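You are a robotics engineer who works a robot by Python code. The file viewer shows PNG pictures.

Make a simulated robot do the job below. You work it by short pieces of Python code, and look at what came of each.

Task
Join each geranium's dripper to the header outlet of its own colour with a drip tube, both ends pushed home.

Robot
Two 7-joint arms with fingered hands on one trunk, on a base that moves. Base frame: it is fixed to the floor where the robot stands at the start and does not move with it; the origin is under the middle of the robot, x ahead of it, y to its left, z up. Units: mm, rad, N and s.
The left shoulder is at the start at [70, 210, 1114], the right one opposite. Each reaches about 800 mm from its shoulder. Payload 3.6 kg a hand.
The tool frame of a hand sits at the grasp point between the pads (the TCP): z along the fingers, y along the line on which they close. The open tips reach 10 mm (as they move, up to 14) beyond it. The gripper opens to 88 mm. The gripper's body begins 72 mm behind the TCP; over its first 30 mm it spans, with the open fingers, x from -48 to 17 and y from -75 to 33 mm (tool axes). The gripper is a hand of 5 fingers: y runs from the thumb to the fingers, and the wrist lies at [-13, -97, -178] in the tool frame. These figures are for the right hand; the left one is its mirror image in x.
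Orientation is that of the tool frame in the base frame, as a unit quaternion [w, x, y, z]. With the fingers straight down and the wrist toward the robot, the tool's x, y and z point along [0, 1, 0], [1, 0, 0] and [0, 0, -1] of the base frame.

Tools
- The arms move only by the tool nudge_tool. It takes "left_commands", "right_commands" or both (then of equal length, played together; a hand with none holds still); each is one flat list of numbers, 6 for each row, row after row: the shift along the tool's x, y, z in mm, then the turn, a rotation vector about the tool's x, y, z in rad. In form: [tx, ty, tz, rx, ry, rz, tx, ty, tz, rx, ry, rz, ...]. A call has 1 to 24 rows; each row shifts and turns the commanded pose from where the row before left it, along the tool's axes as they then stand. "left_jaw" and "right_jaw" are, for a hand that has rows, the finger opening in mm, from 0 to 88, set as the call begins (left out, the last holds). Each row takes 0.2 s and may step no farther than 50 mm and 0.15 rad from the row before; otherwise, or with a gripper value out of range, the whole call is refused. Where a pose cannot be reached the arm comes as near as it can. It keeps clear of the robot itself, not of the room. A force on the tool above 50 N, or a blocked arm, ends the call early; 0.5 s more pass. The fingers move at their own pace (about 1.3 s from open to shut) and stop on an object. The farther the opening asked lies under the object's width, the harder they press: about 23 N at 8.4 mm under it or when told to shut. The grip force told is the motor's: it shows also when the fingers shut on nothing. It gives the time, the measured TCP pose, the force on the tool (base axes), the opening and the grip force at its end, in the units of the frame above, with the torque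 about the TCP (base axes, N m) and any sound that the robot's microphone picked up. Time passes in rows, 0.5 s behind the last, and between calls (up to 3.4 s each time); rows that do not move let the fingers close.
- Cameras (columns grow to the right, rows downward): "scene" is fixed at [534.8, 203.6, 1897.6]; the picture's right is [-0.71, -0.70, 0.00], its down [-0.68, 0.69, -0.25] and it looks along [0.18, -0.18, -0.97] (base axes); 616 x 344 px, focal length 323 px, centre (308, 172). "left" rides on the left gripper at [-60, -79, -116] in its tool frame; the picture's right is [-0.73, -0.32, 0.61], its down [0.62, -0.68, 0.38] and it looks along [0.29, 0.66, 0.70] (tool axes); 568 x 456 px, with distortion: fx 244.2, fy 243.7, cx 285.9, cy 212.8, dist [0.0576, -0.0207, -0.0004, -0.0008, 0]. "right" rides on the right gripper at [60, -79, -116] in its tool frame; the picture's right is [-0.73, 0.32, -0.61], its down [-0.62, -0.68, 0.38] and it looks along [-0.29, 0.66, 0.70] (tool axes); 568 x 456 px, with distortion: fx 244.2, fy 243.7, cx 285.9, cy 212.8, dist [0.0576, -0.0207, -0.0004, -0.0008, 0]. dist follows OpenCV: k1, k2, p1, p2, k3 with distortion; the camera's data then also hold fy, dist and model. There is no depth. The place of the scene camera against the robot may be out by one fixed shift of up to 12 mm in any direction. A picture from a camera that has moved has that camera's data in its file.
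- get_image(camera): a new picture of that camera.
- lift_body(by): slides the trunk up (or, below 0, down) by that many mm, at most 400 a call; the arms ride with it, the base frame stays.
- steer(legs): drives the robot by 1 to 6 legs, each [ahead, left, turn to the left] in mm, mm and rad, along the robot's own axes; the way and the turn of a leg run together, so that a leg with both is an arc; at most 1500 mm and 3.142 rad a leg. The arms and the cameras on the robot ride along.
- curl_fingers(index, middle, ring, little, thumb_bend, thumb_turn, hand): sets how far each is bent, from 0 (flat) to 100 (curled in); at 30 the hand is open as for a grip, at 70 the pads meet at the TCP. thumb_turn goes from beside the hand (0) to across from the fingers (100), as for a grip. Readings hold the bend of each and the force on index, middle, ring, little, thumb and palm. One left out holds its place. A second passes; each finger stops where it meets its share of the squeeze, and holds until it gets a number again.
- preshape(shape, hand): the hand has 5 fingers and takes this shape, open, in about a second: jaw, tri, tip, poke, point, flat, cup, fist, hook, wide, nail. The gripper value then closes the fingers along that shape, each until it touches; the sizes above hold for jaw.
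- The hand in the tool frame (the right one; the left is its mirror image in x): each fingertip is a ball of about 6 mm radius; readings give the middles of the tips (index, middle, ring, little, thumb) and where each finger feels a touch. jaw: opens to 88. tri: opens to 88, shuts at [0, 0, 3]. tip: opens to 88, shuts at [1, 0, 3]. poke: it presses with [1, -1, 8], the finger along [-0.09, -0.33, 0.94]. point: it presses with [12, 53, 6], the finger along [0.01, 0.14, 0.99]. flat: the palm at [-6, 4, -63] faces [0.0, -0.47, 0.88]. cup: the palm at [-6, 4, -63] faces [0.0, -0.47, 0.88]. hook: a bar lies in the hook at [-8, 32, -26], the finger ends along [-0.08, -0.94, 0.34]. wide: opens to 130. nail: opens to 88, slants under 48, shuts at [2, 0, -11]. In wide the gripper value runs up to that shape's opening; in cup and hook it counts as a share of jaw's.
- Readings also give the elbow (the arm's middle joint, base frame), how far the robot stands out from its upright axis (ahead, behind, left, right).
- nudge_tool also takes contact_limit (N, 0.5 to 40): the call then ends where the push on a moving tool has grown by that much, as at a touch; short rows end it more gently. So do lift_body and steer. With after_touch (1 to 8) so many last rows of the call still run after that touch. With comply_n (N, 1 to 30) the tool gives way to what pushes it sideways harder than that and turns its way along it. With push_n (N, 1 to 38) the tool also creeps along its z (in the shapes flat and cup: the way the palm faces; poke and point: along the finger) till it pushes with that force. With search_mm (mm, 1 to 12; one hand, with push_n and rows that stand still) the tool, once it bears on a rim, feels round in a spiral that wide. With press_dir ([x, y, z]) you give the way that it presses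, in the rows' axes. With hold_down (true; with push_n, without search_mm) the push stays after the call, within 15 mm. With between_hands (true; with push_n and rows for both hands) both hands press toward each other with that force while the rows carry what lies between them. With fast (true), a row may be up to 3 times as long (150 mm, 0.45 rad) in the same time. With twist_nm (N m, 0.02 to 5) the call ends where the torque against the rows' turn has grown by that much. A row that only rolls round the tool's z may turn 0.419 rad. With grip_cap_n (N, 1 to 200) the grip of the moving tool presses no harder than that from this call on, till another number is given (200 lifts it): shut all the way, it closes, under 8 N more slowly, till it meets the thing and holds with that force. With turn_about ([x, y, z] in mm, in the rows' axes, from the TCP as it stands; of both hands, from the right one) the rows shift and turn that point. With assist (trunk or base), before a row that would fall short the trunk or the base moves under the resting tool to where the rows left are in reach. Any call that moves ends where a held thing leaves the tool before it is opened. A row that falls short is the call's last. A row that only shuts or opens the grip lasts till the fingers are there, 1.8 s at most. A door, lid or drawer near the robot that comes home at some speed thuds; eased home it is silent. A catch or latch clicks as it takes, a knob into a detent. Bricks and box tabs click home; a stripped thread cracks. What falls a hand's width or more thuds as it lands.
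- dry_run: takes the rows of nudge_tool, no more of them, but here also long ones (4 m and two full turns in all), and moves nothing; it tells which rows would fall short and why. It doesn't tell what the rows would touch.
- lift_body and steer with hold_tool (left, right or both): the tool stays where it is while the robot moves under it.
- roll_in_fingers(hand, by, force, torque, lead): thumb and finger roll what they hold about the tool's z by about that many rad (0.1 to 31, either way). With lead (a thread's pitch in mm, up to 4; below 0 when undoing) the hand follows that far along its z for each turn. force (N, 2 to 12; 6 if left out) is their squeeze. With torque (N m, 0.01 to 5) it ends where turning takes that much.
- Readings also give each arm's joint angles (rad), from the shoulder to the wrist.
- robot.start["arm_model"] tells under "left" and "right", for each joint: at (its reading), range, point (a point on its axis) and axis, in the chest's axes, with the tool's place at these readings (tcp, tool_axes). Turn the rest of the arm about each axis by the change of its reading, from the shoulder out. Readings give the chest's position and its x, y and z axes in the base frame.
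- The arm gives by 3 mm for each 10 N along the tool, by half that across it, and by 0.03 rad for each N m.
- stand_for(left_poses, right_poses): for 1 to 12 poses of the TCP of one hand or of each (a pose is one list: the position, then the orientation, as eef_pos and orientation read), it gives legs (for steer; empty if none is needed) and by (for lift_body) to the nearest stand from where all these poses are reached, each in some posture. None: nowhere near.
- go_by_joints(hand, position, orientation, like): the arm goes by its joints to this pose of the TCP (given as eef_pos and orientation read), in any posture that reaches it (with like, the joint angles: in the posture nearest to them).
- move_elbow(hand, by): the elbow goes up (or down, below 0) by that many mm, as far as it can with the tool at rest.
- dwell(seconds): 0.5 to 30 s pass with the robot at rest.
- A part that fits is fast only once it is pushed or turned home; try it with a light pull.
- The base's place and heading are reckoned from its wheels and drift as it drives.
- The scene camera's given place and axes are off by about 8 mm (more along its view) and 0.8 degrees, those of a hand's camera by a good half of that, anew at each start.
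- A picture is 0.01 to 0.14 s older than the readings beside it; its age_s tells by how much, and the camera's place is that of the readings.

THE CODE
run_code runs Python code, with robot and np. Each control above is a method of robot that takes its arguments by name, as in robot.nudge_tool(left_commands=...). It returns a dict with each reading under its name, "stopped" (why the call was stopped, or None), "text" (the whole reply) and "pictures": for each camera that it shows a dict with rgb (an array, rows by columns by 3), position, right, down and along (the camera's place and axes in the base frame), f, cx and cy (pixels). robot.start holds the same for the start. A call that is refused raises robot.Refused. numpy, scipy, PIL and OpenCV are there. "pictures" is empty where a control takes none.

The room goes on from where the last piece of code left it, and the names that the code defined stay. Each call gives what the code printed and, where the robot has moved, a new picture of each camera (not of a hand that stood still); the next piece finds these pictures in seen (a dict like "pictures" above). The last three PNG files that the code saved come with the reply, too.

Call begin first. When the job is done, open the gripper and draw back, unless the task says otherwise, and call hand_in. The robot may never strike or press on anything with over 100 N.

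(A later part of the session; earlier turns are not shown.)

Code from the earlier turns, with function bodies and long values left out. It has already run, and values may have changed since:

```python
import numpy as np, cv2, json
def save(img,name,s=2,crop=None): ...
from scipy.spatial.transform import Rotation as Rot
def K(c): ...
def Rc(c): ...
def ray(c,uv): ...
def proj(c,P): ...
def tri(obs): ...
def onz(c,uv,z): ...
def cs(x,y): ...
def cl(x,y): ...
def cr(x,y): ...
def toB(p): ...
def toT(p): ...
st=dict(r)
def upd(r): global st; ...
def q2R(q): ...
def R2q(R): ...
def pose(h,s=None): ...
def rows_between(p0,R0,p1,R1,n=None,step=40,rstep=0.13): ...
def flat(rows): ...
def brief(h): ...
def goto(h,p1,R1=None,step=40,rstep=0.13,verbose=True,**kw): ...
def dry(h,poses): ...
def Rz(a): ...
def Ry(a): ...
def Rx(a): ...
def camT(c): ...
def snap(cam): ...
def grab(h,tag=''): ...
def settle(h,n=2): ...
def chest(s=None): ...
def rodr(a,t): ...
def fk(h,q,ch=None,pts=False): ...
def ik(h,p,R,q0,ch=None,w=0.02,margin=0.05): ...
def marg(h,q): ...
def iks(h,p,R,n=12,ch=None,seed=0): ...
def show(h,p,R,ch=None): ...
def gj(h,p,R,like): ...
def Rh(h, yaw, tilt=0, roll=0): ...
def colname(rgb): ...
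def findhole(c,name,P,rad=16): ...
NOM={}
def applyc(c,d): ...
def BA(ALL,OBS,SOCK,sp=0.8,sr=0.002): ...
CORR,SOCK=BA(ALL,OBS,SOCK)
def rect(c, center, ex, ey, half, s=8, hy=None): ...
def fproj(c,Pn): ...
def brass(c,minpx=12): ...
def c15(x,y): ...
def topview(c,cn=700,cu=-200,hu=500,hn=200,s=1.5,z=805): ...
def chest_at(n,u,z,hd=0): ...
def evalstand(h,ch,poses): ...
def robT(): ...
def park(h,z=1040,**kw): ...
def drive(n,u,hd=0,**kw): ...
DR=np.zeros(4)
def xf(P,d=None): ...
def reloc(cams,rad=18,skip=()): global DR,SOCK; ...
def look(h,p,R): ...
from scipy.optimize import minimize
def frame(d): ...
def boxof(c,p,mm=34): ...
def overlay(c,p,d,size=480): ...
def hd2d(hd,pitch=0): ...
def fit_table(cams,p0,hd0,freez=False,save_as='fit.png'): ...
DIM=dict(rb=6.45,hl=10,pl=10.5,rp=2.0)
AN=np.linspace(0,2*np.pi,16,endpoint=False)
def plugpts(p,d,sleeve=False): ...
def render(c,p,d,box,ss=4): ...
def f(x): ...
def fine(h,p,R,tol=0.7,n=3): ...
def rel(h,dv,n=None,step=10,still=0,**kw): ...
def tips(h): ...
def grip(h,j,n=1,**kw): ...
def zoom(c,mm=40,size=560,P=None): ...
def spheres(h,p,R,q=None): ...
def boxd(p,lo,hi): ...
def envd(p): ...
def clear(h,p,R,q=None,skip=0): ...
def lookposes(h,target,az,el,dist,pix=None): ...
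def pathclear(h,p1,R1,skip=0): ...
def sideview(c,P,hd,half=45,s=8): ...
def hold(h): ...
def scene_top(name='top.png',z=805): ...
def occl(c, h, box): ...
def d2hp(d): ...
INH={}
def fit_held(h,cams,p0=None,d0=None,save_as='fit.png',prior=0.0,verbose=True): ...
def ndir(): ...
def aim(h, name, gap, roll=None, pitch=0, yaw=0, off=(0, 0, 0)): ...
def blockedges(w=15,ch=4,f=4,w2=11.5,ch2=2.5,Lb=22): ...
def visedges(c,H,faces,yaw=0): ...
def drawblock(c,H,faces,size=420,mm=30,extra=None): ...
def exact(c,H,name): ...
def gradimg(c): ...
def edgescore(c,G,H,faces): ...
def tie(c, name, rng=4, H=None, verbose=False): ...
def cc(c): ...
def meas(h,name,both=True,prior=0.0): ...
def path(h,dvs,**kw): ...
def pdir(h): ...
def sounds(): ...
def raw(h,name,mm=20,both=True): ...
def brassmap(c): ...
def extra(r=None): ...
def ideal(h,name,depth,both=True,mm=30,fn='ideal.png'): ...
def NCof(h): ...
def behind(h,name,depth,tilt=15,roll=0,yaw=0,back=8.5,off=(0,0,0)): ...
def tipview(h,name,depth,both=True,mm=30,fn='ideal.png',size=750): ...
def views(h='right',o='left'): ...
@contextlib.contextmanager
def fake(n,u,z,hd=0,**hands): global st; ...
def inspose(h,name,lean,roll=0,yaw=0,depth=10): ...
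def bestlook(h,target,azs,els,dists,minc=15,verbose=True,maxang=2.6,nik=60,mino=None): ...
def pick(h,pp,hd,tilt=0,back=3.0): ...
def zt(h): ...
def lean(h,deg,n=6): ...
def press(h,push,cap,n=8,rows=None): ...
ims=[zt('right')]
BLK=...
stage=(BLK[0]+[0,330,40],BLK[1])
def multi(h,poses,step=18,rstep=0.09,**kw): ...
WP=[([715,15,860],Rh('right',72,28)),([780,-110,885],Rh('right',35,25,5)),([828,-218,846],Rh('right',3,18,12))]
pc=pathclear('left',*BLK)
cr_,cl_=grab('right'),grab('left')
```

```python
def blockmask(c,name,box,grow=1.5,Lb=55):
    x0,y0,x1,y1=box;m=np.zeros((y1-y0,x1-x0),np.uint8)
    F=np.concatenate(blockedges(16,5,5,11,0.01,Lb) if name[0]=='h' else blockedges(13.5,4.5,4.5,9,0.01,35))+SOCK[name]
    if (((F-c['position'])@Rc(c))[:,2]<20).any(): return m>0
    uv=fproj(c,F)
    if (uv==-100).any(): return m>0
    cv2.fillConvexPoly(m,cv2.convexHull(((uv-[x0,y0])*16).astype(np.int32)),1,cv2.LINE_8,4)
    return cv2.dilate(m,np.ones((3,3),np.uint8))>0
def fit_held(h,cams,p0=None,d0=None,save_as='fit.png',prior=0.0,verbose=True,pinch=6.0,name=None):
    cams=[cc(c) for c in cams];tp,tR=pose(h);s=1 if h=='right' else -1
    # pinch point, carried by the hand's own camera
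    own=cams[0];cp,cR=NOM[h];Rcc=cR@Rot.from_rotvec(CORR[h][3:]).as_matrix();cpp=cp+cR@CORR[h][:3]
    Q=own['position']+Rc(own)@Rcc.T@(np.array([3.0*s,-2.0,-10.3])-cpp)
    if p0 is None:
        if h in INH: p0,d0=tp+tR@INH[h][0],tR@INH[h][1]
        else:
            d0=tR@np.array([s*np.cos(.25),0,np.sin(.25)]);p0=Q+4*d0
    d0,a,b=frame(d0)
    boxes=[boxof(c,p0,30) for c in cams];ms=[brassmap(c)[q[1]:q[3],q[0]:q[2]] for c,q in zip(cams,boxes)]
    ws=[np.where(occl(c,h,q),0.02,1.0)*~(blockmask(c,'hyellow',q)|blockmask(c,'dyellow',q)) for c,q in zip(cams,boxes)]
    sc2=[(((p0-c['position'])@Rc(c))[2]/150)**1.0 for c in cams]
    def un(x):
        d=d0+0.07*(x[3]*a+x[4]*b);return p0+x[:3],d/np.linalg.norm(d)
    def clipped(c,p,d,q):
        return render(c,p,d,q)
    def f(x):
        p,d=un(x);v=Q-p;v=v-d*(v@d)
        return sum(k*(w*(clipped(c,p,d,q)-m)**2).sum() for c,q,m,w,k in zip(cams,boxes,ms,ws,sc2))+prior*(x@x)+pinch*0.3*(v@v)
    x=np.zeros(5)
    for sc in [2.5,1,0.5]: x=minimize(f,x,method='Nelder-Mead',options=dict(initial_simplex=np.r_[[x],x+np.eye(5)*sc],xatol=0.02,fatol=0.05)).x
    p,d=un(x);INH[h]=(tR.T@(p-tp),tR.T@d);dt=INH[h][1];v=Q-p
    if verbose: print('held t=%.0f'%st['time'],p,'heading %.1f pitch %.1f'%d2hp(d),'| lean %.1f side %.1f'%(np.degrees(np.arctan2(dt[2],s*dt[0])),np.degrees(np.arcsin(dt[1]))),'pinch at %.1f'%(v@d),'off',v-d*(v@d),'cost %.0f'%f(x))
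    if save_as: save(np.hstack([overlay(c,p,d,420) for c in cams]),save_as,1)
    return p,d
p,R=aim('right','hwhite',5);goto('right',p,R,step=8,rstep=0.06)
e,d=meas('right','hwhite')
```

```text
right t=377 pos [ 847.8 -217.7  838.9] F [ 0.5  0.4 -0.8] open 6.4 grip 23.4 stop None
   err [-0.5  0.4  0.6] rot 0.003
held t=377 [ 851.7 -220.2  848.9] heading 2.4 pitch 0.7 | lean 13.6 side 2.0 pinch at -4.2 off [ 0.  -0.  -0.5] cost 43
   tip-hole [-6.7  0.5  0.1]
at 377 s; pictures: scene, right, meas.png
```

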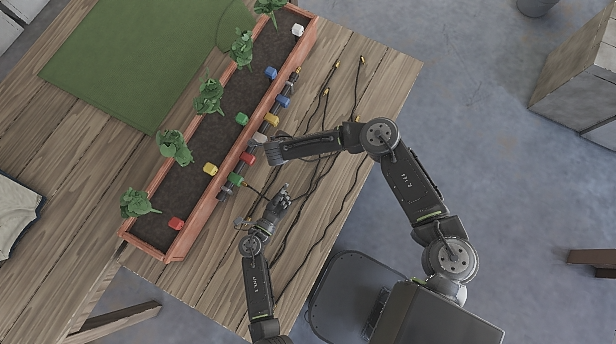

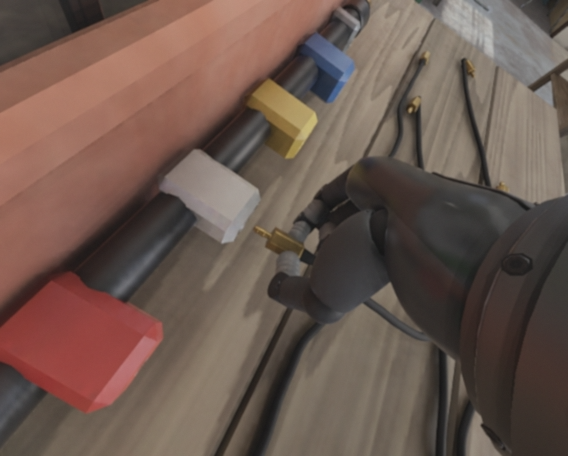

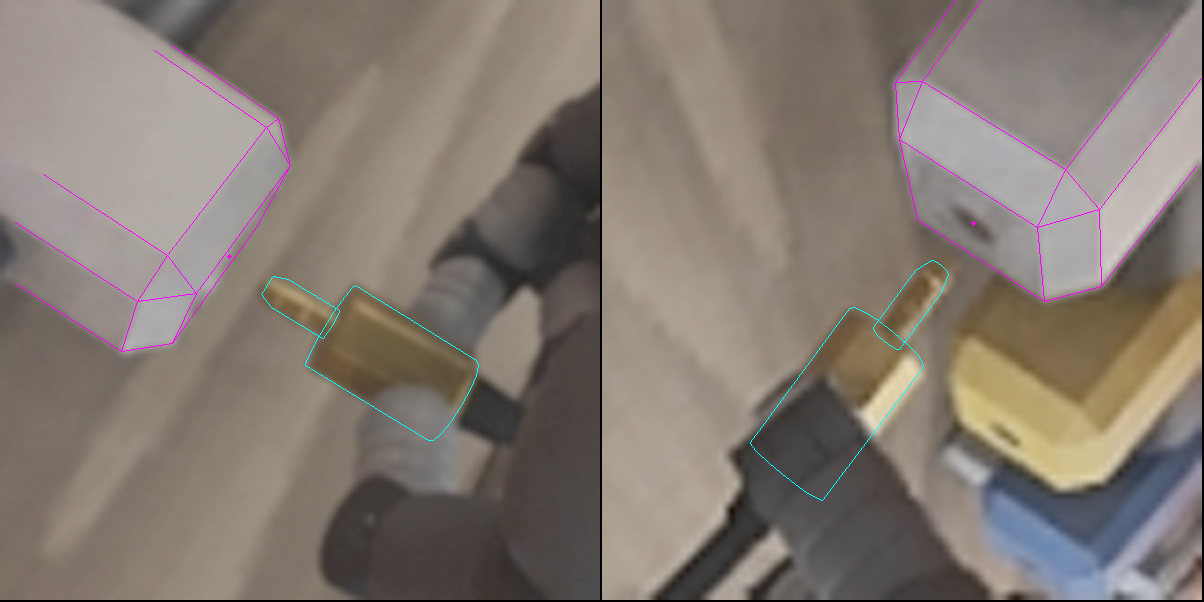

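```python
path('right',[[2.4,-0.25,-0.2]]*2+[[0,0,0]])
e,d=meas('right','hwhite');i1=meas.img
path('right',[[0,-e[1],-e[2]]]+[[1,0,0]]*8,contact_limit=6);extra()
e,d=meas('right','hwhite');save(np.vstack([i1,meas.img]),'meas.png',1)
```

```text
right t=378 pos [ 849.8 -217.9  839. ] F [ 0.2  0.1 -1.4] open 6.4 grip 22.8 stop None
held t=378 [ 855.7 -219.5  849.4] heading 5.3 pitch 0.8 | lean 14.2 side -0.9 pinch at -3.4 off [-0.   0.1 -0. ] cost 57
   tip-hole [-2.7  2.2  0.6]
right t=381 pos [ 857.7 -220.5  839.2] F [-4.5 -1.2 -0.9] open 5.8 grip 22.9 stop stopped in row 9 (right hand): the force on the tool changed by as much as was asked; the commanded pose now lies on the row's line, as far along as the tool got
    ['right_touch: [[2.8, 4.6, -11.4], -, -, -, [1.9, -7.4, -11.0]]', "stopped in row 9 (right hand): the force on the tool changed by as much as was asked; the commanded pose now lies on the row's line, as far along as the tool got"]
held t=381 [ 860.  -222.4  848.5] heading 3.7 pitch -0.7 | lean 15.2 side 1.1 pinch at -2.5 off [ 0.  -0.1  0.6] cost 79
   tip-hole [ 1.7 -1.3 -0.8]
at 381 s; pictures: scene, right, meas.png
```

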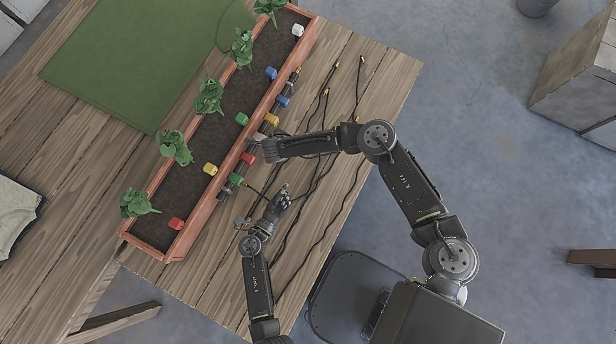

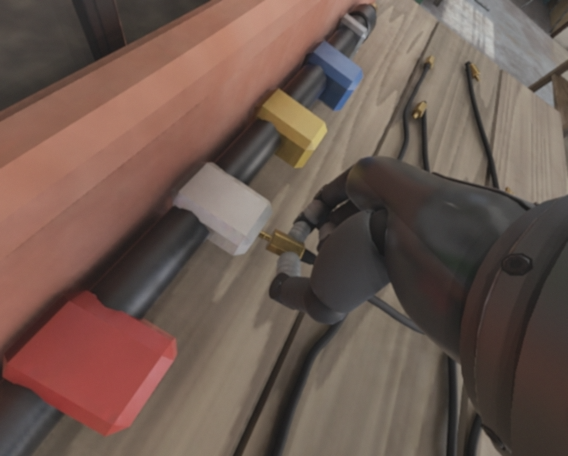

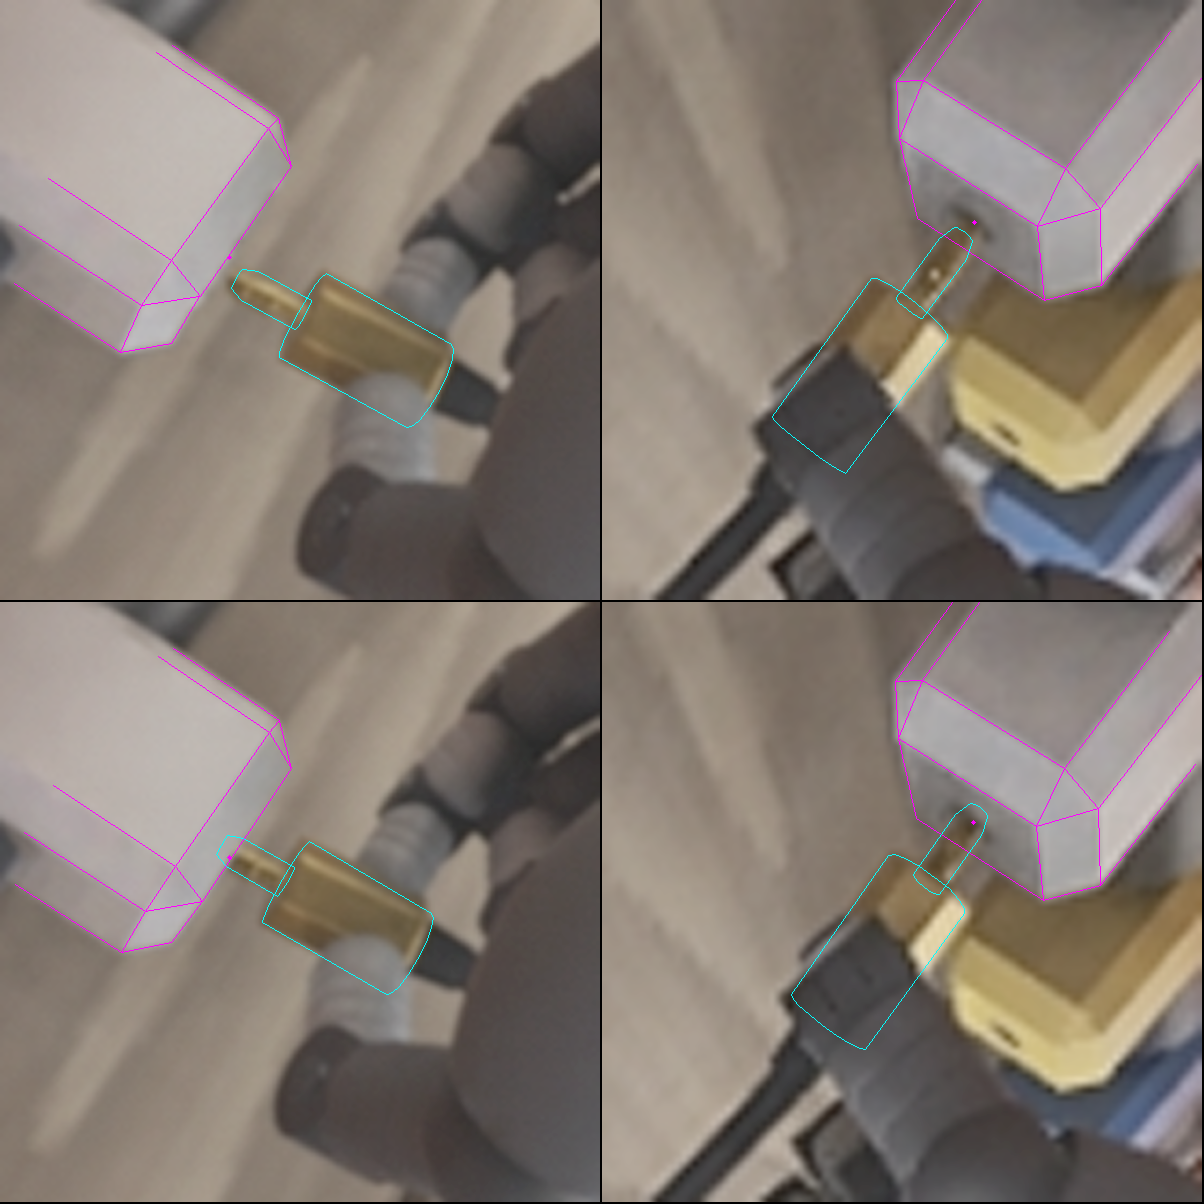

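```python
FACE=[None]
def plugpts(p,d,sleeve=False):
    d,a,b=frame(d);ring=np.cos(AN)[:,None]*a+np.sin(AN)[:,None]*b
    rb,hl,pl,rp=DIM['rb'],DIM['hl'],DIM['pl'],DIM['rp']
    body=np.r_[p-hl*d+rb*ring,p+hl*d+rb*ring]
    vis=pl if FACE[0] is None else float(np.clip((FACE[0]-p[0])/max(d[0],0.3)-hl,0.01,pl))
    if vis>pl-2: pin=np.r_[p+hl*d+rp*ring,p+(hl+pl-2)*d+rp*ring,p+(hl+vis)*d+(1-0.35*(vis-pl+2)/2)*rp*ring]
    else: pin=np.r_[p+hl*d+rp*ring,p+(hl+vis)*d+rp*ring]
    if sleeve: return body,pin,np.r_[p-hl*d+4.8*ring,p-(hl+9)*d+3.8*ring]
    return body,pin
_meas=meas
def meas(h,name,both=True,prior=0.0):
    FACE[0]=SOCK[name][0]
    try: e,d=_meas(h,name,both,prior)
    finally: FACE[0]=None
    meas.img=_meas.img if hasattr(_meas,'img') and False else meas.img
    print('   body off axis',(e-22*d)[1:])
    return e,d
def Fn(h): return toT(st.get(h+'_mean force',st[h+'_contact_force']))
def stepin(h,name,dv,both=True):
    st.pop(h+'_mean force',None)
    r=path(h,[np.array(dv)/2]*2+[[0,0,0]]*2);print('   F',Fn(h),[l for l in r['text'].split('\n') if l.startswith('heard')])
    return meas(h,name,both)
e,d=stepin('right','hwhite',[1.5,1.5,0.5]);i1=meas.img
e,d=stepin('right','hwhite',[2,0,0]);save(np.vstack([i1,meas.img]),'meas.png',1)
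```

```text
right t=382 pos [ 855.1 -220.6  839.6] F [-6.5 -1.7 -0.4] open 5.8 grip 23.1 stop None
   F [-5.7 -1.8 -1.1] []
held t=382 [ 860.4 -221.9  849.3] heading 1.6 pitch -4.2 | lean 18.3 side 3.6 pinch at -2.9 off [0.  0.2 0.4] cost 52
   tip-hole [ 2.1 -1.5 -1.3]
   body off axis [-2.1  0.4]
right t=382 pos [ 857.5 -220.5  837.7] F [-8.9 -2.  -0.3] open 5.8 grip 23.1 stop None
   F [-7.2 -2.5 -0.8] []
held t=382 [ 861.3 -221.5  849.3] heading 0.3 pitch -3.6 | lean 17.4 side 4.7 pinch at -2.5 off [0.  0.  0.4] cost 55
   tip-hole [ 2.9 -1.5 -1. ]
   body off axis [-1.6  0.3]
at 383 s; pictures: scene, meas.png
```

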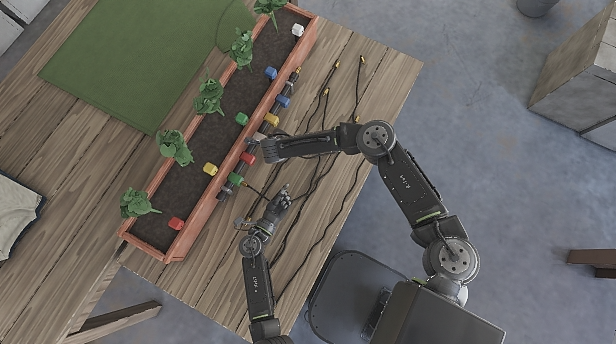

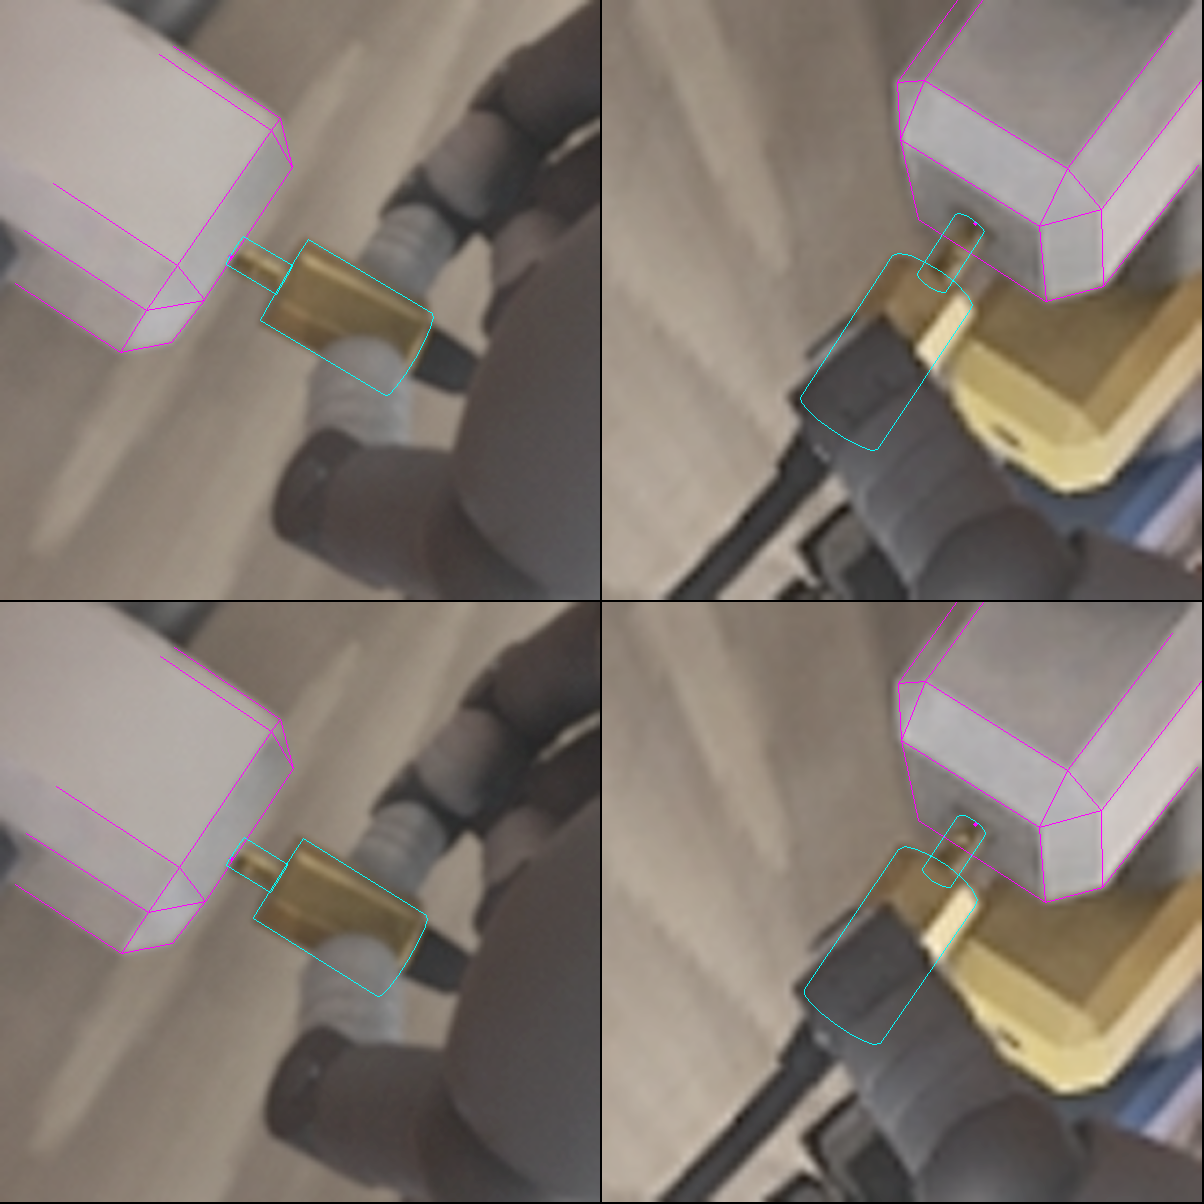

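```python
for i in range(5):
    F=Fn('right')
    e,d=stepin('right','hwhite',[2,np.clip(F[1]*0.35,-1,1),np.clip(F[2]*0.3,-1,1)])
    if e[0]>5.5 or INH['right'][0][0]<0: break
```

```text
right t=384 pos [ 858.7 -220.9  839. ] F [-11.3  -1.6  -0.2] open 5.4 grip 22.9 stop None
   F [-11.6  -1.2  -1. ] []
held t=384 [ 861.7 -222.1  849.3] heading 3.1 pitch -3.8 | lean 18.3 side 2.0 pinch at -1.4 off [0.  0.2 0.4] cost 55
   tip-hole [ 3.3 -1.2 -1.1]
   body off axis [-2.4  0.4]
right t=384 pos [ 859.7 -220.9  838.2] F [-13.5   0.7   0.3] open 5.3 grip 23.2 stop None
   F [-13.8  -0.2  -0.2] []
held t=384 [ 861.6 -222.1  849.2] heading 3.5 pitch -3.4 | lean 17.9 side 1.6 pinch at -0.5 off [0.  0.1 0.3] cost 57
   tip-hole [ 3.2 -1.1 -1. ]
   body off axis [-2.4  0.3]
right t=385 pos [ 862.8 -220.3  838.8] F [-14.    1.2   1.3] open 5.9 grip 22.6 stop None
   F [-14.3   0.3   0.4] []
held t=385 [ 862.1 -221.8  849.6] heading 1.2 pitch -5.8 | lean 19.8 side 4.4 pinch at 1.5 off [-0.  -0.1 -0.5] cost 94
   tip-hole [ 3.7 -1.5 -1.5]
   body off axis [-1.9  0.7]
right t=386 pos [ 865.7 -221.6  837.8] F [-14.4   0.9  -0.4] open 5.8 grip 23.5 stop None
   F [-14.4   1.1  -0.2] []
held t=386 [ 861.5 -222.8  848.2] heading 8.8 pitch 3.3 | lean 12.5 side -4.9 pinch at 4.6 off [-0.3  1.   2.1] cost 135
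   tip-hole [2.9 0.1 0.3]
   body off axis [-3.2 -1. ]
at 386 s; pictures: scene, right, meas.png
```

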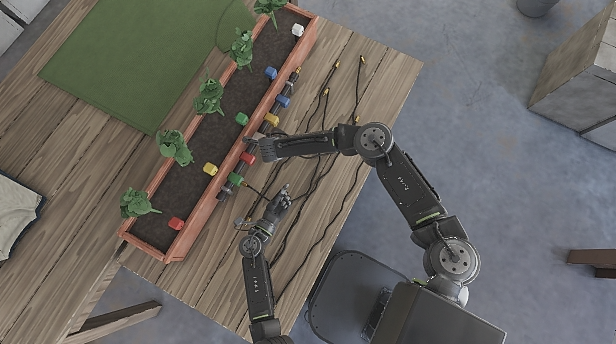

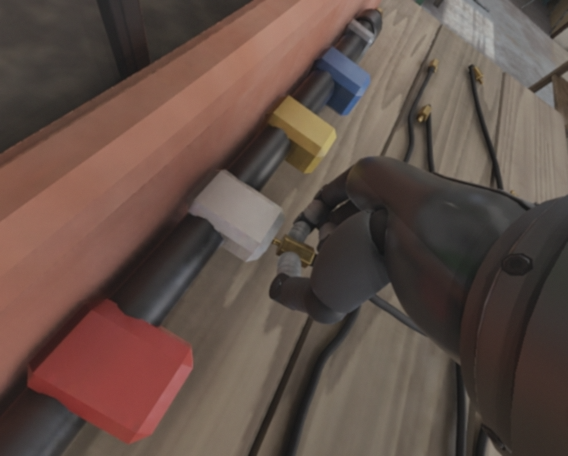

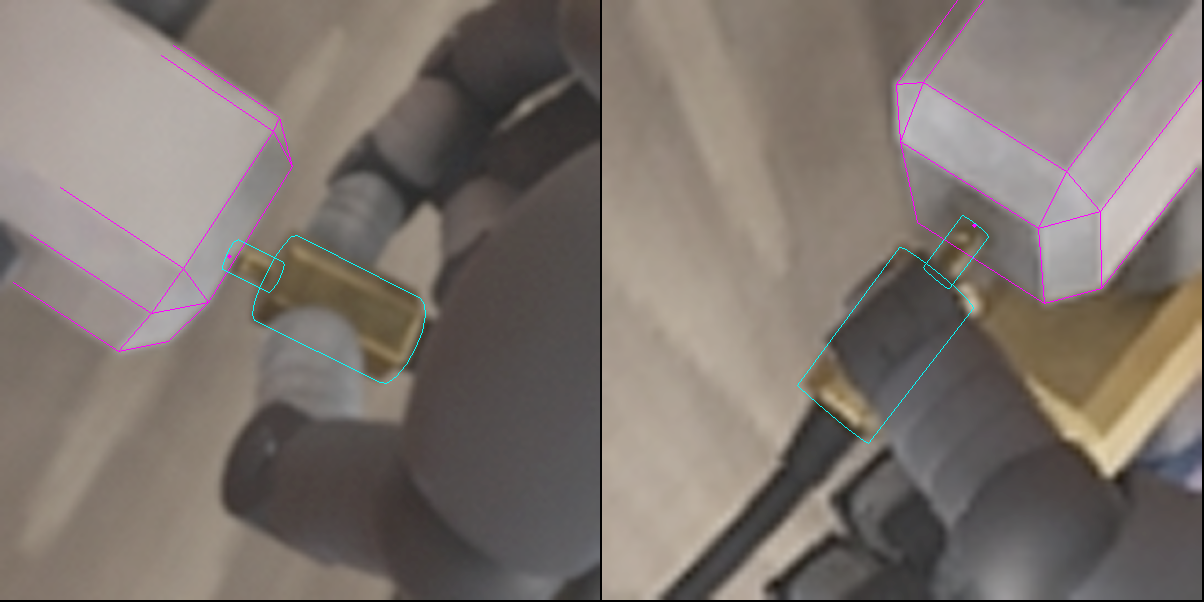

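```python
path('right',[[-2,0.15,0]]*3+[[0,0,0]]*2);print(Fn('right'))
grip('right',0,n=3,grip_cap_n=3)
r=path('right',[[-2,0,0]]*4+[[0,0,0]]*2);print(Fn('right'))
tipview('right','hwhite',3.7,fn='a.png',size=600)
```

```text
right t=387 pos [ 862.7 -219.8  838.5] F [-2.7  0.1 -0.5] open 5.9 grip 23.2 stop None
[-3.7  0.6  0.3]
right t=389 pos [ 862.9 -220.2  838.6] F [-0.6  1.4 -0.5] open 6.7 grip 4.3 stop None
   tips [4.0, 8.2, -10.4] [3.1, -13.1, -11.3] ff [3.8, 0.0, 0.0, 0.0, 4.6, 0.0]
right t=390 pos [ 854.2 -218.3  838.9] F [ 2.2 -0.  -1.4] open 5.9 grip 2.7 stop None
[ 2.5 -0.1 -0.2]
tie right [ 1.5 -1. ] mm [ 0.4  0.9 -0.4]
tie left [1.  0.3] mm [-0.3  0.2 -0.9]
at 390 s; pictures: scene, right, a.png
```

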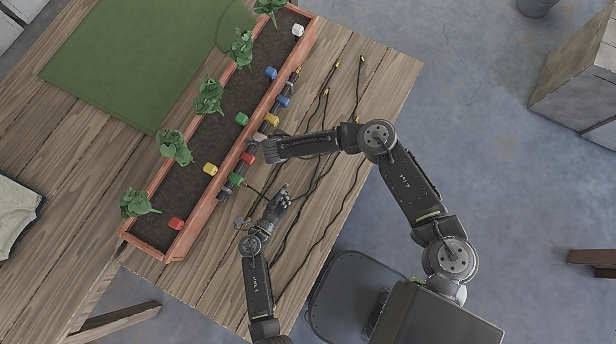

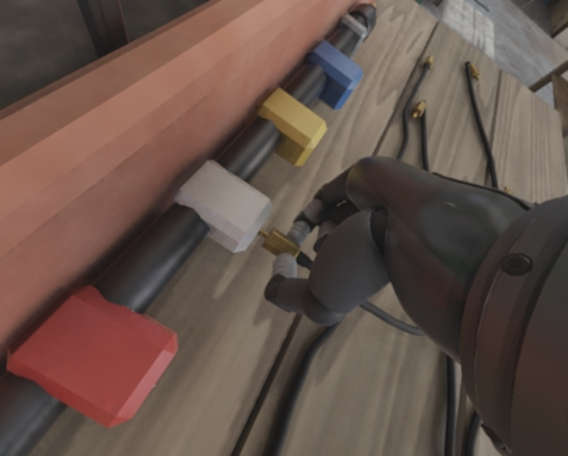

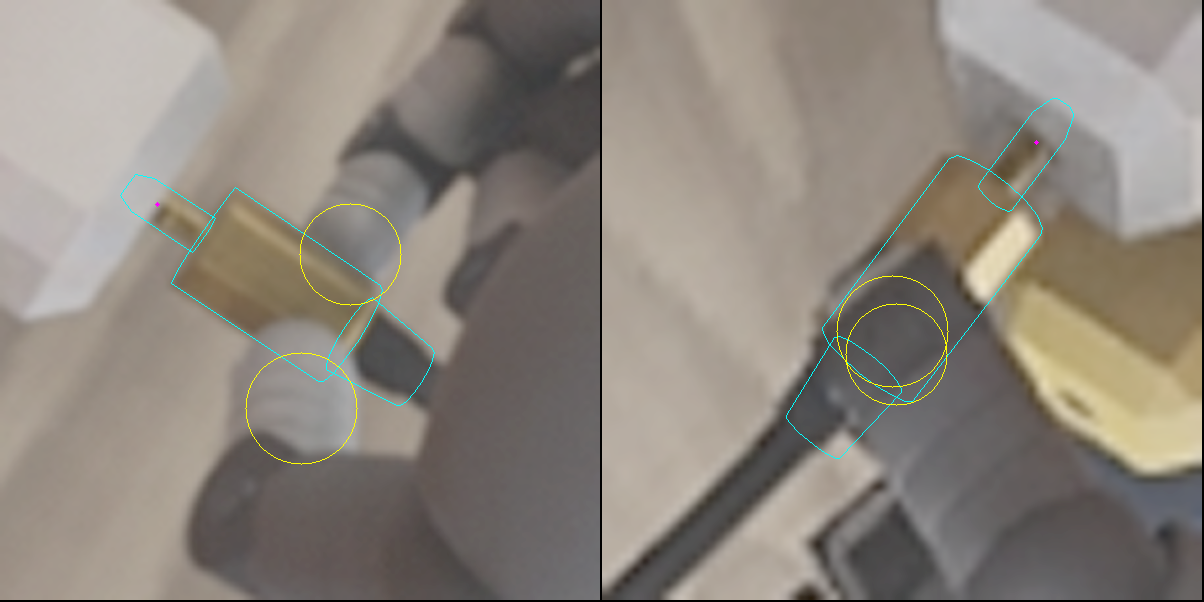

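```python
grip('right',0,n=4,grip_cap_n=200)
r=path('right',[[4,0,0]]*4+[[0,0,0]]*1);extra(r)
r=path('right',[[-2,0,0]]*3+[[0,0,0]]*2);print(Fn('right'))
tipview('right','hwhite',5,fn='a.png',size=600)
```

```text
right t=391 pos [ 854.  -218.2  838.6] F [1.9 1.4 0.4] open 4.6 grip 23.5 stop None
   tips [2.9, 7.2, -10.3] [2.9, -10.6, -10.8] ff [21.3, 0.1, 0.0, 0.0, 21.4, 0.0]
right t=392 pos [ 865.7 -220.3  839.4] F [-15.4   2.5   0.6] open 5.2 grip 22.7 stop None
    ['right_touch: [[2.5, 3.3, -10.2], -, -, -, [-0.9, -7.5, -12.6]]']
right t=393 pos [ 864.9 -220.   837.6] F [-5.  -0.5  0.4] open 5.3 grip 22.7 stop None
[-5.7  0.4 -0. ]
tie right [ 0.1 -1.2] mm [-0.4  0.6 -0.2]
tie left [0.9 0.4] mm [-0.2  0.3 -0.9]
at 393 s; pictures: scene, right, a.png
```

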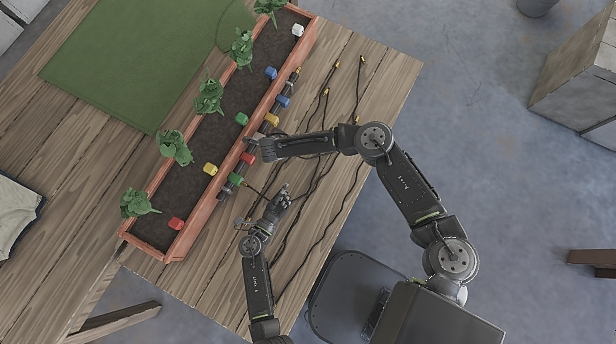

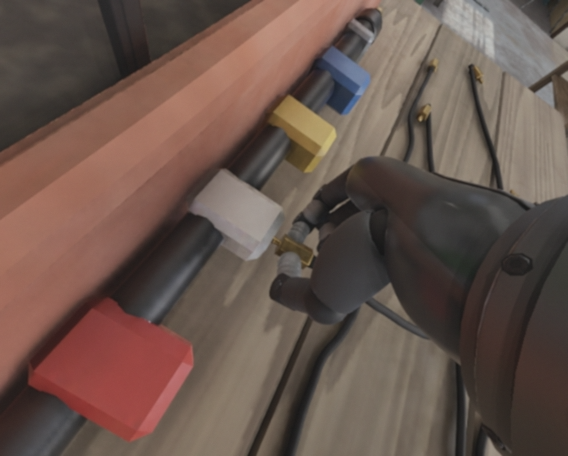

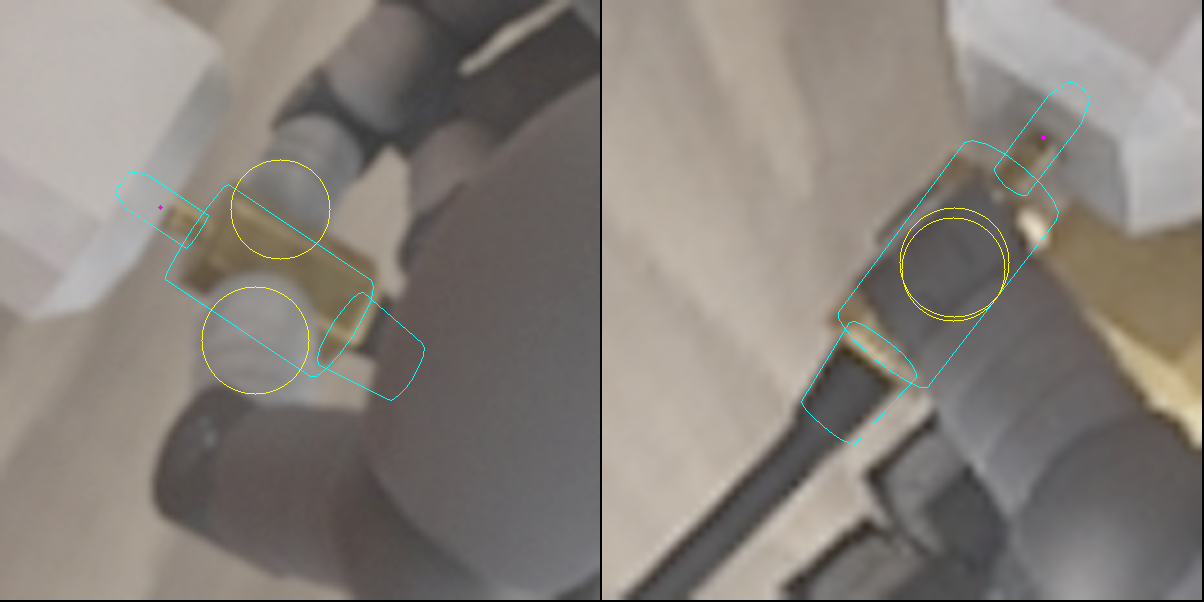

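```python
path('right',[[-1,0.2,0]]*2)
grip('right',0,n=3,grip_cap_n=2)
r=path('right',[[-2.5,0,-0.03]]*8+[[0,0,0]]*3);print(Fn('right'));hold('right')
tipview('right','hwhite',3.5,fn='a.png',size=600)
```

```text
right t=394 pos [ 863.7 -218.9  839.7] F [-1.8 -0.3 -1.7] open 5.1 grip 22.8 stop None
right t=395 pos [ 863.6 -218.7  840.2] F [-0.6  0.6 -0.5] open 5.8 grip 2.1 stop None
   tips [3.7, 8.5, -9.9] [1.9, -12.9, -11.8] ff [3.7, 0.0, 0.0, 0.1, 4.5, 0.0]
right t=398 pos [ 843.9 -218.2  839.5] F [ 0.1 -0.6  1.1] open 2.3 grip 2.1 stop None
[-0.3 -0.6  0.7]
   tips [2.7, 5.8, -10.0] [3.0, -10.1, -11.7] ff [2.1, 0.0, 0.0, 0.1, 1.6, 0.0] ['right_touch: [[4.1, 1.6, -6.0], -, -, -, [1.2, -5.4, -5.9]]']
tie right [ 1.3 -1.1] mm [ 0.2  0.9 -0.3]
tie left [1.  0.2] mm [-0.4  0.2 -0.9]
at 398 s; pictures: scene, right, a.png
```

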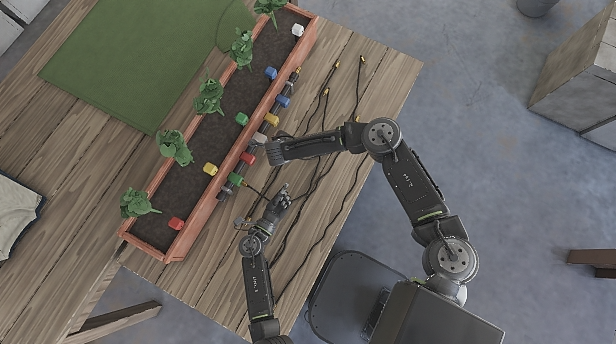

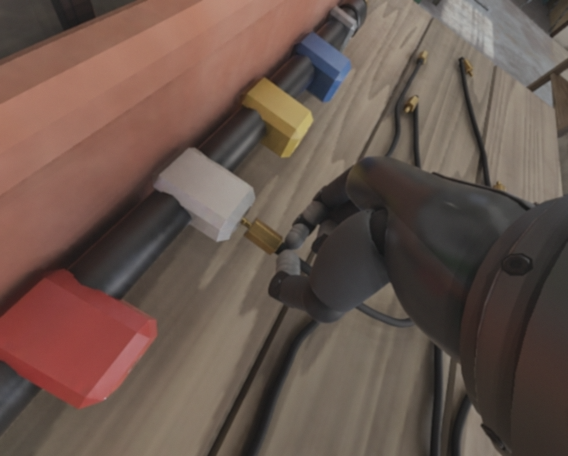

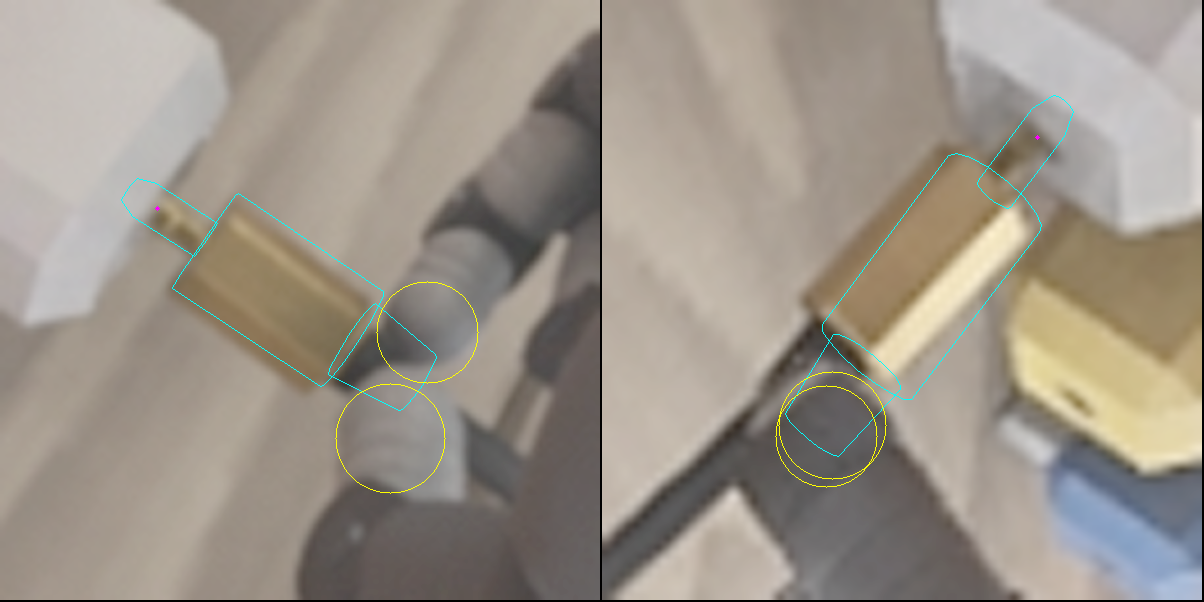

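```python
grip('right',14,n=2)
tipview('right','hwhite',3.5,fn='a.png',size=600)
```

```text
right t=399 pos [ 844.  -218.   839.2] F [-1.   1.2 -0.7] open 13.9 grip 0.0 stop None
   tips [1.8, 13.0, -10.1] [1.4, -14.4, -12.0] ff [0.0, 0.1, 0.0, 0.1, 0.1, 0.0]
tie right [ 1.1 -1.2] mm [ 0.1  0.9 -0.3]
tie left [1.1 0.1] mm [-0.5  0.2 -0.9]
at 399 s; pictures: scene, right, a.png
```

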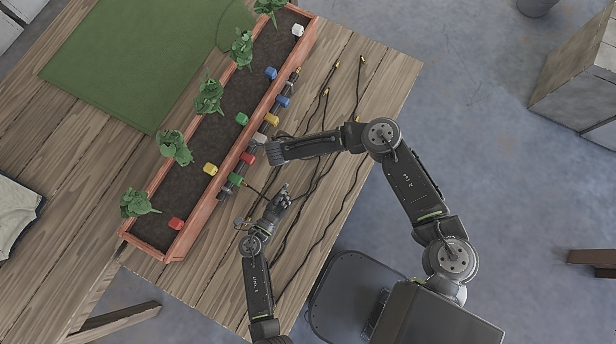

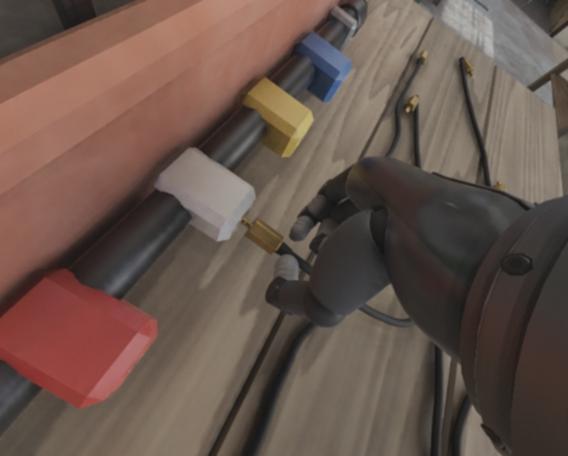

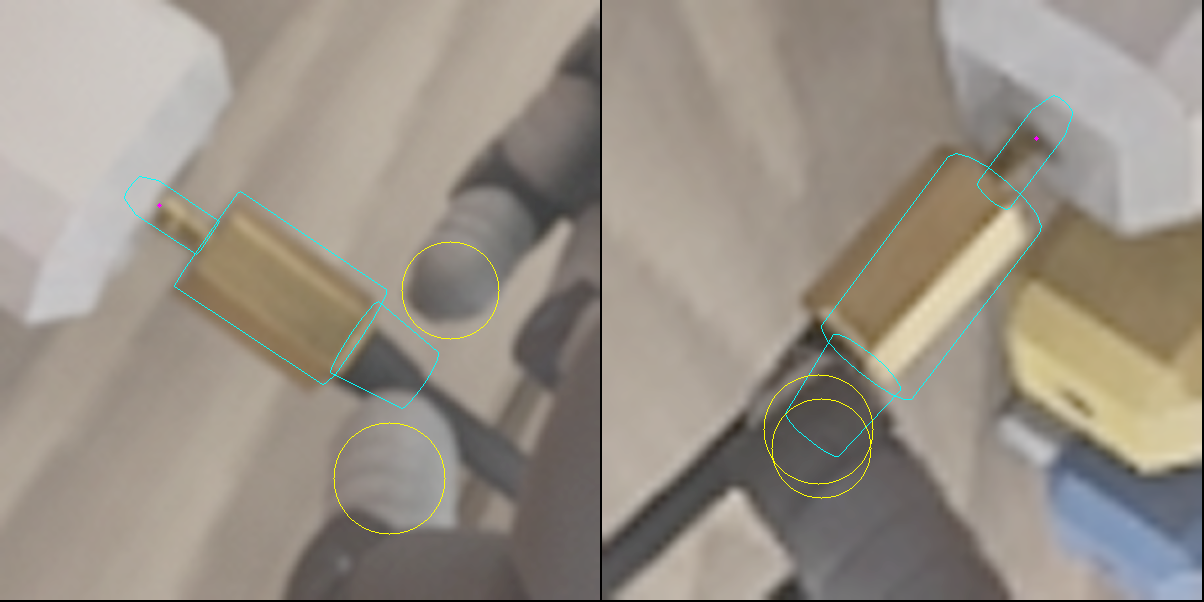

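```python
def Qof(h,own):
    s=1 if h=='right' else -1;cp,cR=NOM[h];Rcc=cR@Rot.from_rotvec(CORR[h][3:]).as_matrix();cpp=cp+cR@CORR[h][:3]
    return own['position']+Rc(own)@Rcc.T@(np.array([3.0*s,-2.0,-10.3])-cpp)
def fit_in(h,name,depth0=3.5,both=True):
    # plug that sits in the hole: depth and two angles about the hole
    o='left' if h=='right' else 'right';cams=[tie(grab(k),name) for k in ([h,o] if both else [h])];H=SOCK[name]
    FACE[0]=H[0]
    p0=H+(depth0-20)*ndir();boxes=[boxof(c,p0,28) for c in cams];ms=[brassmap(c)[q[1]:q[3],q[0]:q[2]] for c,q in zip(cams,boxes)]
    ws=[np.where(occl(c,h,q),0.02,1.0)*~(blockmask(c,'hyellow',q)|blockmask(c,'dyellow',q)) for c,q in zip(cams,boxes)]
    def un(x):
        d=hd2d(np.degrees(DR[3])+3*x[1],3*x[2]);return H+1.5*ndir()+(depth0+x[0]-21.5)*d,d
    def f(x):
        p,d=un(x);return sum((w*(render(c,p,d,q)-m)**2).sum() for c,q,m,w in zip(cams,boxes,ms,ws))+(0 if both else 0.5*(x[1:]@x[1:]))
    x=np.zeros(3)
    for sc in [2,0.7]: x=minimize(f,x,method='Nelder-Mead',options=dict(initial_simplex=np.r_[[x],x+np.eye(3)*sc],xatol=0.02,fatol=0.05)).x
    p,d=un(x);Q=Qof(h,cams[0]);v=Q-p
    print('in hole: depth %.1f'%(depth0+x[0]),'heading %.1f pitch %.1f'%d2hp(d),'pinch at %.1f'%(v@d),'off',v-d*(v@d),'cost %.0f'%f(x))
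    save(np.hstack([(255*(overlay(c,p,d,520)/255.)**0.7).astype(np.uint8) for c in cams]),'fit.png',1);FACE[0]=None
    return p,d,Q,depth0+x[0]
p,d,Q,dep=fit_in('right','hwhite')
rel('right',p-17.5*d-Q+[0,0,-0.3],n=2,still=1)
grip('right',0,n=5,grip_cap_n=5);hold('right')
p,d,Q,dep=fit_in('right','hwhite')
```

```text
in hole: depth 3.1 heading -1.1 pitch 7.1 pinch at -16.3 off [-0.7 -1.1  5.4] cost 37
right t=400 pos [ 842.7 -218.   832.1] F [ 0.   0.  -0.5] open 13.9 grip 0.1 stop None
right t=402 pos [ 842.6 -218.   832.4] F [-1.   0.3  0.9] open 2.5 grip 3.2 stop None
   tips [3.0, 6.6, -9.1] [2.0, -10.9, -9.9] ff [1.6, 0.0, 0.0, 0.0, 1.4, 0.0]
   tips [3.0, 6.6, -9.1] [2.0, -10.9, -9.9] ff [1.6, 0.0, 0.0, 0.0, 1.4, 0.0] ['right_touch: [[4.4, 1.8, -10.7], -, -, -, [4.1, -4.7, -11.1]]']
in hole: depth 3.1 heading -0.4 pitch 8.0 pinch at -18.5 off [ 0.   0.2 -0.1] cost 39
at 402 s; pictures: scene, right, fit.png
```

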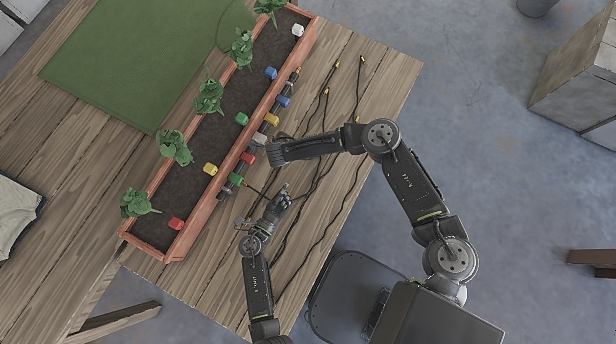

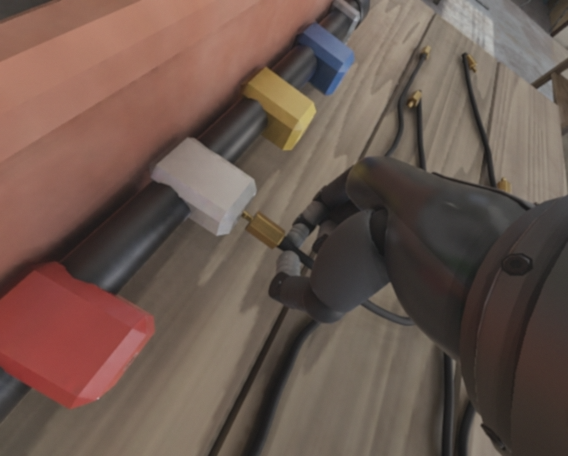

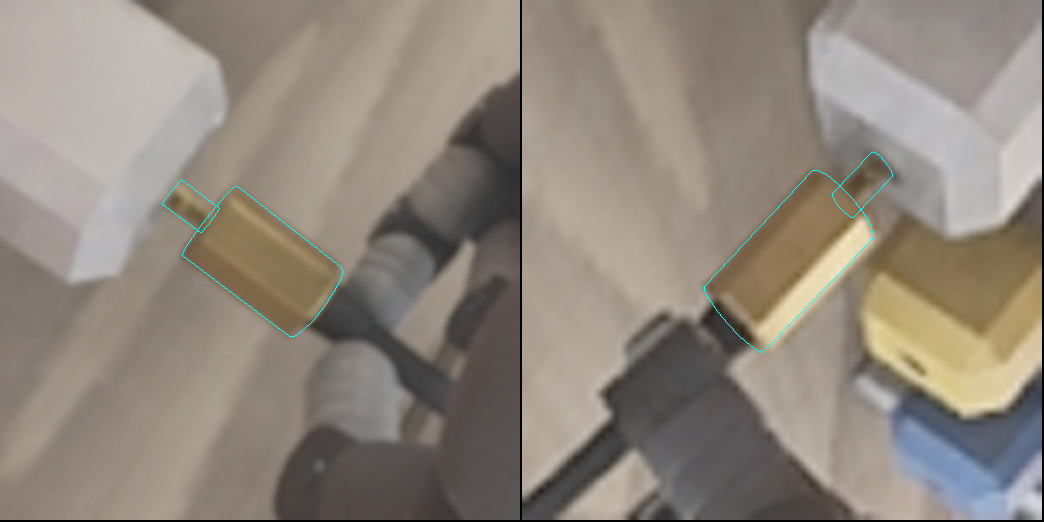

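```python
def offaxis(Q,name):
    v=Q-SOCK[name];return v-ndir()*(v@ndir())
def heard(r): return [l for l in r['text'].split('\n') if l.startswith('heard')]
def home(h,name,maxsteps=10,fmax=24):
    snapped=False
    for i in range(maxsteps):
        st.pop(h+'_mean force',None)
        r=path(h,[ndir()]*2+[[0,0,0]]*2);F=Fn(h);hs=heard(r);print('   F',F,hs,r.get(h+'_touch'))
        snapped|=any('snap' in l for l in hs)
        if r['stopped'] or F[0]<-fmax or (snapped and F[0]<-19): break
        if st[h+'_opening']<0.2 and h+'_touch' not in r and i>1: print('lost the sleeve');break
        if np.hypot(F[1],F[2])>4.5: print('side load');break
    return snapped
grip('right',0,n=3,grip_cap_n=13)
oa=offaxis(Q,'hwhite');print(oa)
path('right',[(-oa+1.5*ndir())/3]*3+[[0,0,0]]*2)
p,d,Q,dep=fit_in('right','hwhite');print(offaxis(Q,'hwhite'))
if np.linalg.norm(offaxis(Q,'hwhite'))<2: 
    print(home('right','hwhite'))
    p,d,Q,dep=fit_in('right','hwhite',9)
```

```text
right t=403 pos [ 842.1 -218.2  832.1] F [-1.2  0.7  0.4] open 2.5 grip 13.0 stop None
   tips [5.2, 5.6, -10.2] [1.9, -8.9, -11.5] ff [5.0, 0.0, 0.0, 0.1, 3.5, 0.1]
[-0.   0.5 -5.3]
right t=404 pos [ 842.1 -219.6  837.9] F [-4.3 -0.8 -0.8] open 2.2 grip 13.4 stop None
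in hole: depth 3.1 heading 3.4 pitch 0.1 pinch at -18.2 off [-0.1  1.6  0.3] cost 40
[ 0.  -0.5  0.2]
right t=405 pos [ 844.1 -219.1  838.4] F [-8.7  0.1 -0.9] open 2.5 grip 13.0 stop None
   F [-8.6 -0.5 -0.8] [] [[3.6, 2.0, -10.9], None, None, None, [3.1, -4.5, -11.0]]
right t=406 pos [ 843.5 -220.1  838.1] F [-10.9  -1.7  -0.3] open 2.2 grip 12.7 stop None
   F [-11.4  -1.1  -1.1] [] [[4.0, 3.3, -10.8], None, None, None, [1.7, -5.1, -11.5]]
right t=406 pos [ 846.  -219.2  838.9] F [-12.8  -0.7  -1.3] open 2.4 grip 12.8 stop None
   F [-12.   -1.1  -0.7] [] [[3.7, 2.7, -11.6], None, None, None, [0.9, -5.9, -12.0]]
right t=407 pos [ 847.7 -221.7  839.1] F [-14.7  -1.3  -2.3] open 2.1 grip 12.9 stop None
   F [-13.6  -1.4  -1.9] [] [[3.9, 3.2, -10.3], None, None, None, [-0.2, -4.4, -13.7]]
right t=408 pos [ 849.3 -220.9  839.2] F [-16.2  -1.9  -1.5] open 2.3 grip 12.5 stop None
   F [-15.   -1.4  -2.1] [] [[3.9, 3.4, -10.8], None, None, None, [-1.7, -3.8, -12.6]]
right t=409 pos [ 849.4 -221.   837. ] F [-18.4  -1.3  -1.8] open 2.3 grip 13.5 stop None
   F [-18.1  -2.3  -0.9] [] [[4.1, 2.9, -9.6], None, None, None, [-1.8, -4.1, -12.6]]
right t=410 pos [ 851.2 -220.7  836.8] F [-19.9  -1.2  -2.1] open 2.1 grip 13.0 stop None
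   F [-20.2  -1.6  -1.9] [] [[3.9, 3.7, -10.9], None, None, None, [-0.6, -5.1, -13.5]]
right t=411 pos [ 851.6 -220.9  837.1] F [-26.3  -1.   -2.6] open 1.4 grip 13.3 stop None
   F [-25.8  -1.2  -3.3] [] [[4.8, 4.1, -10.4], None, None, None, [0.9, -4.4, -13.4]]
False
in hole: depth 4.7 heading 10.8 pitch -2.6 pinch at -10.0 off [-0.5  2.1 -1.7] cost 31
at 411 s; pictures: scene, right, fit.png
```

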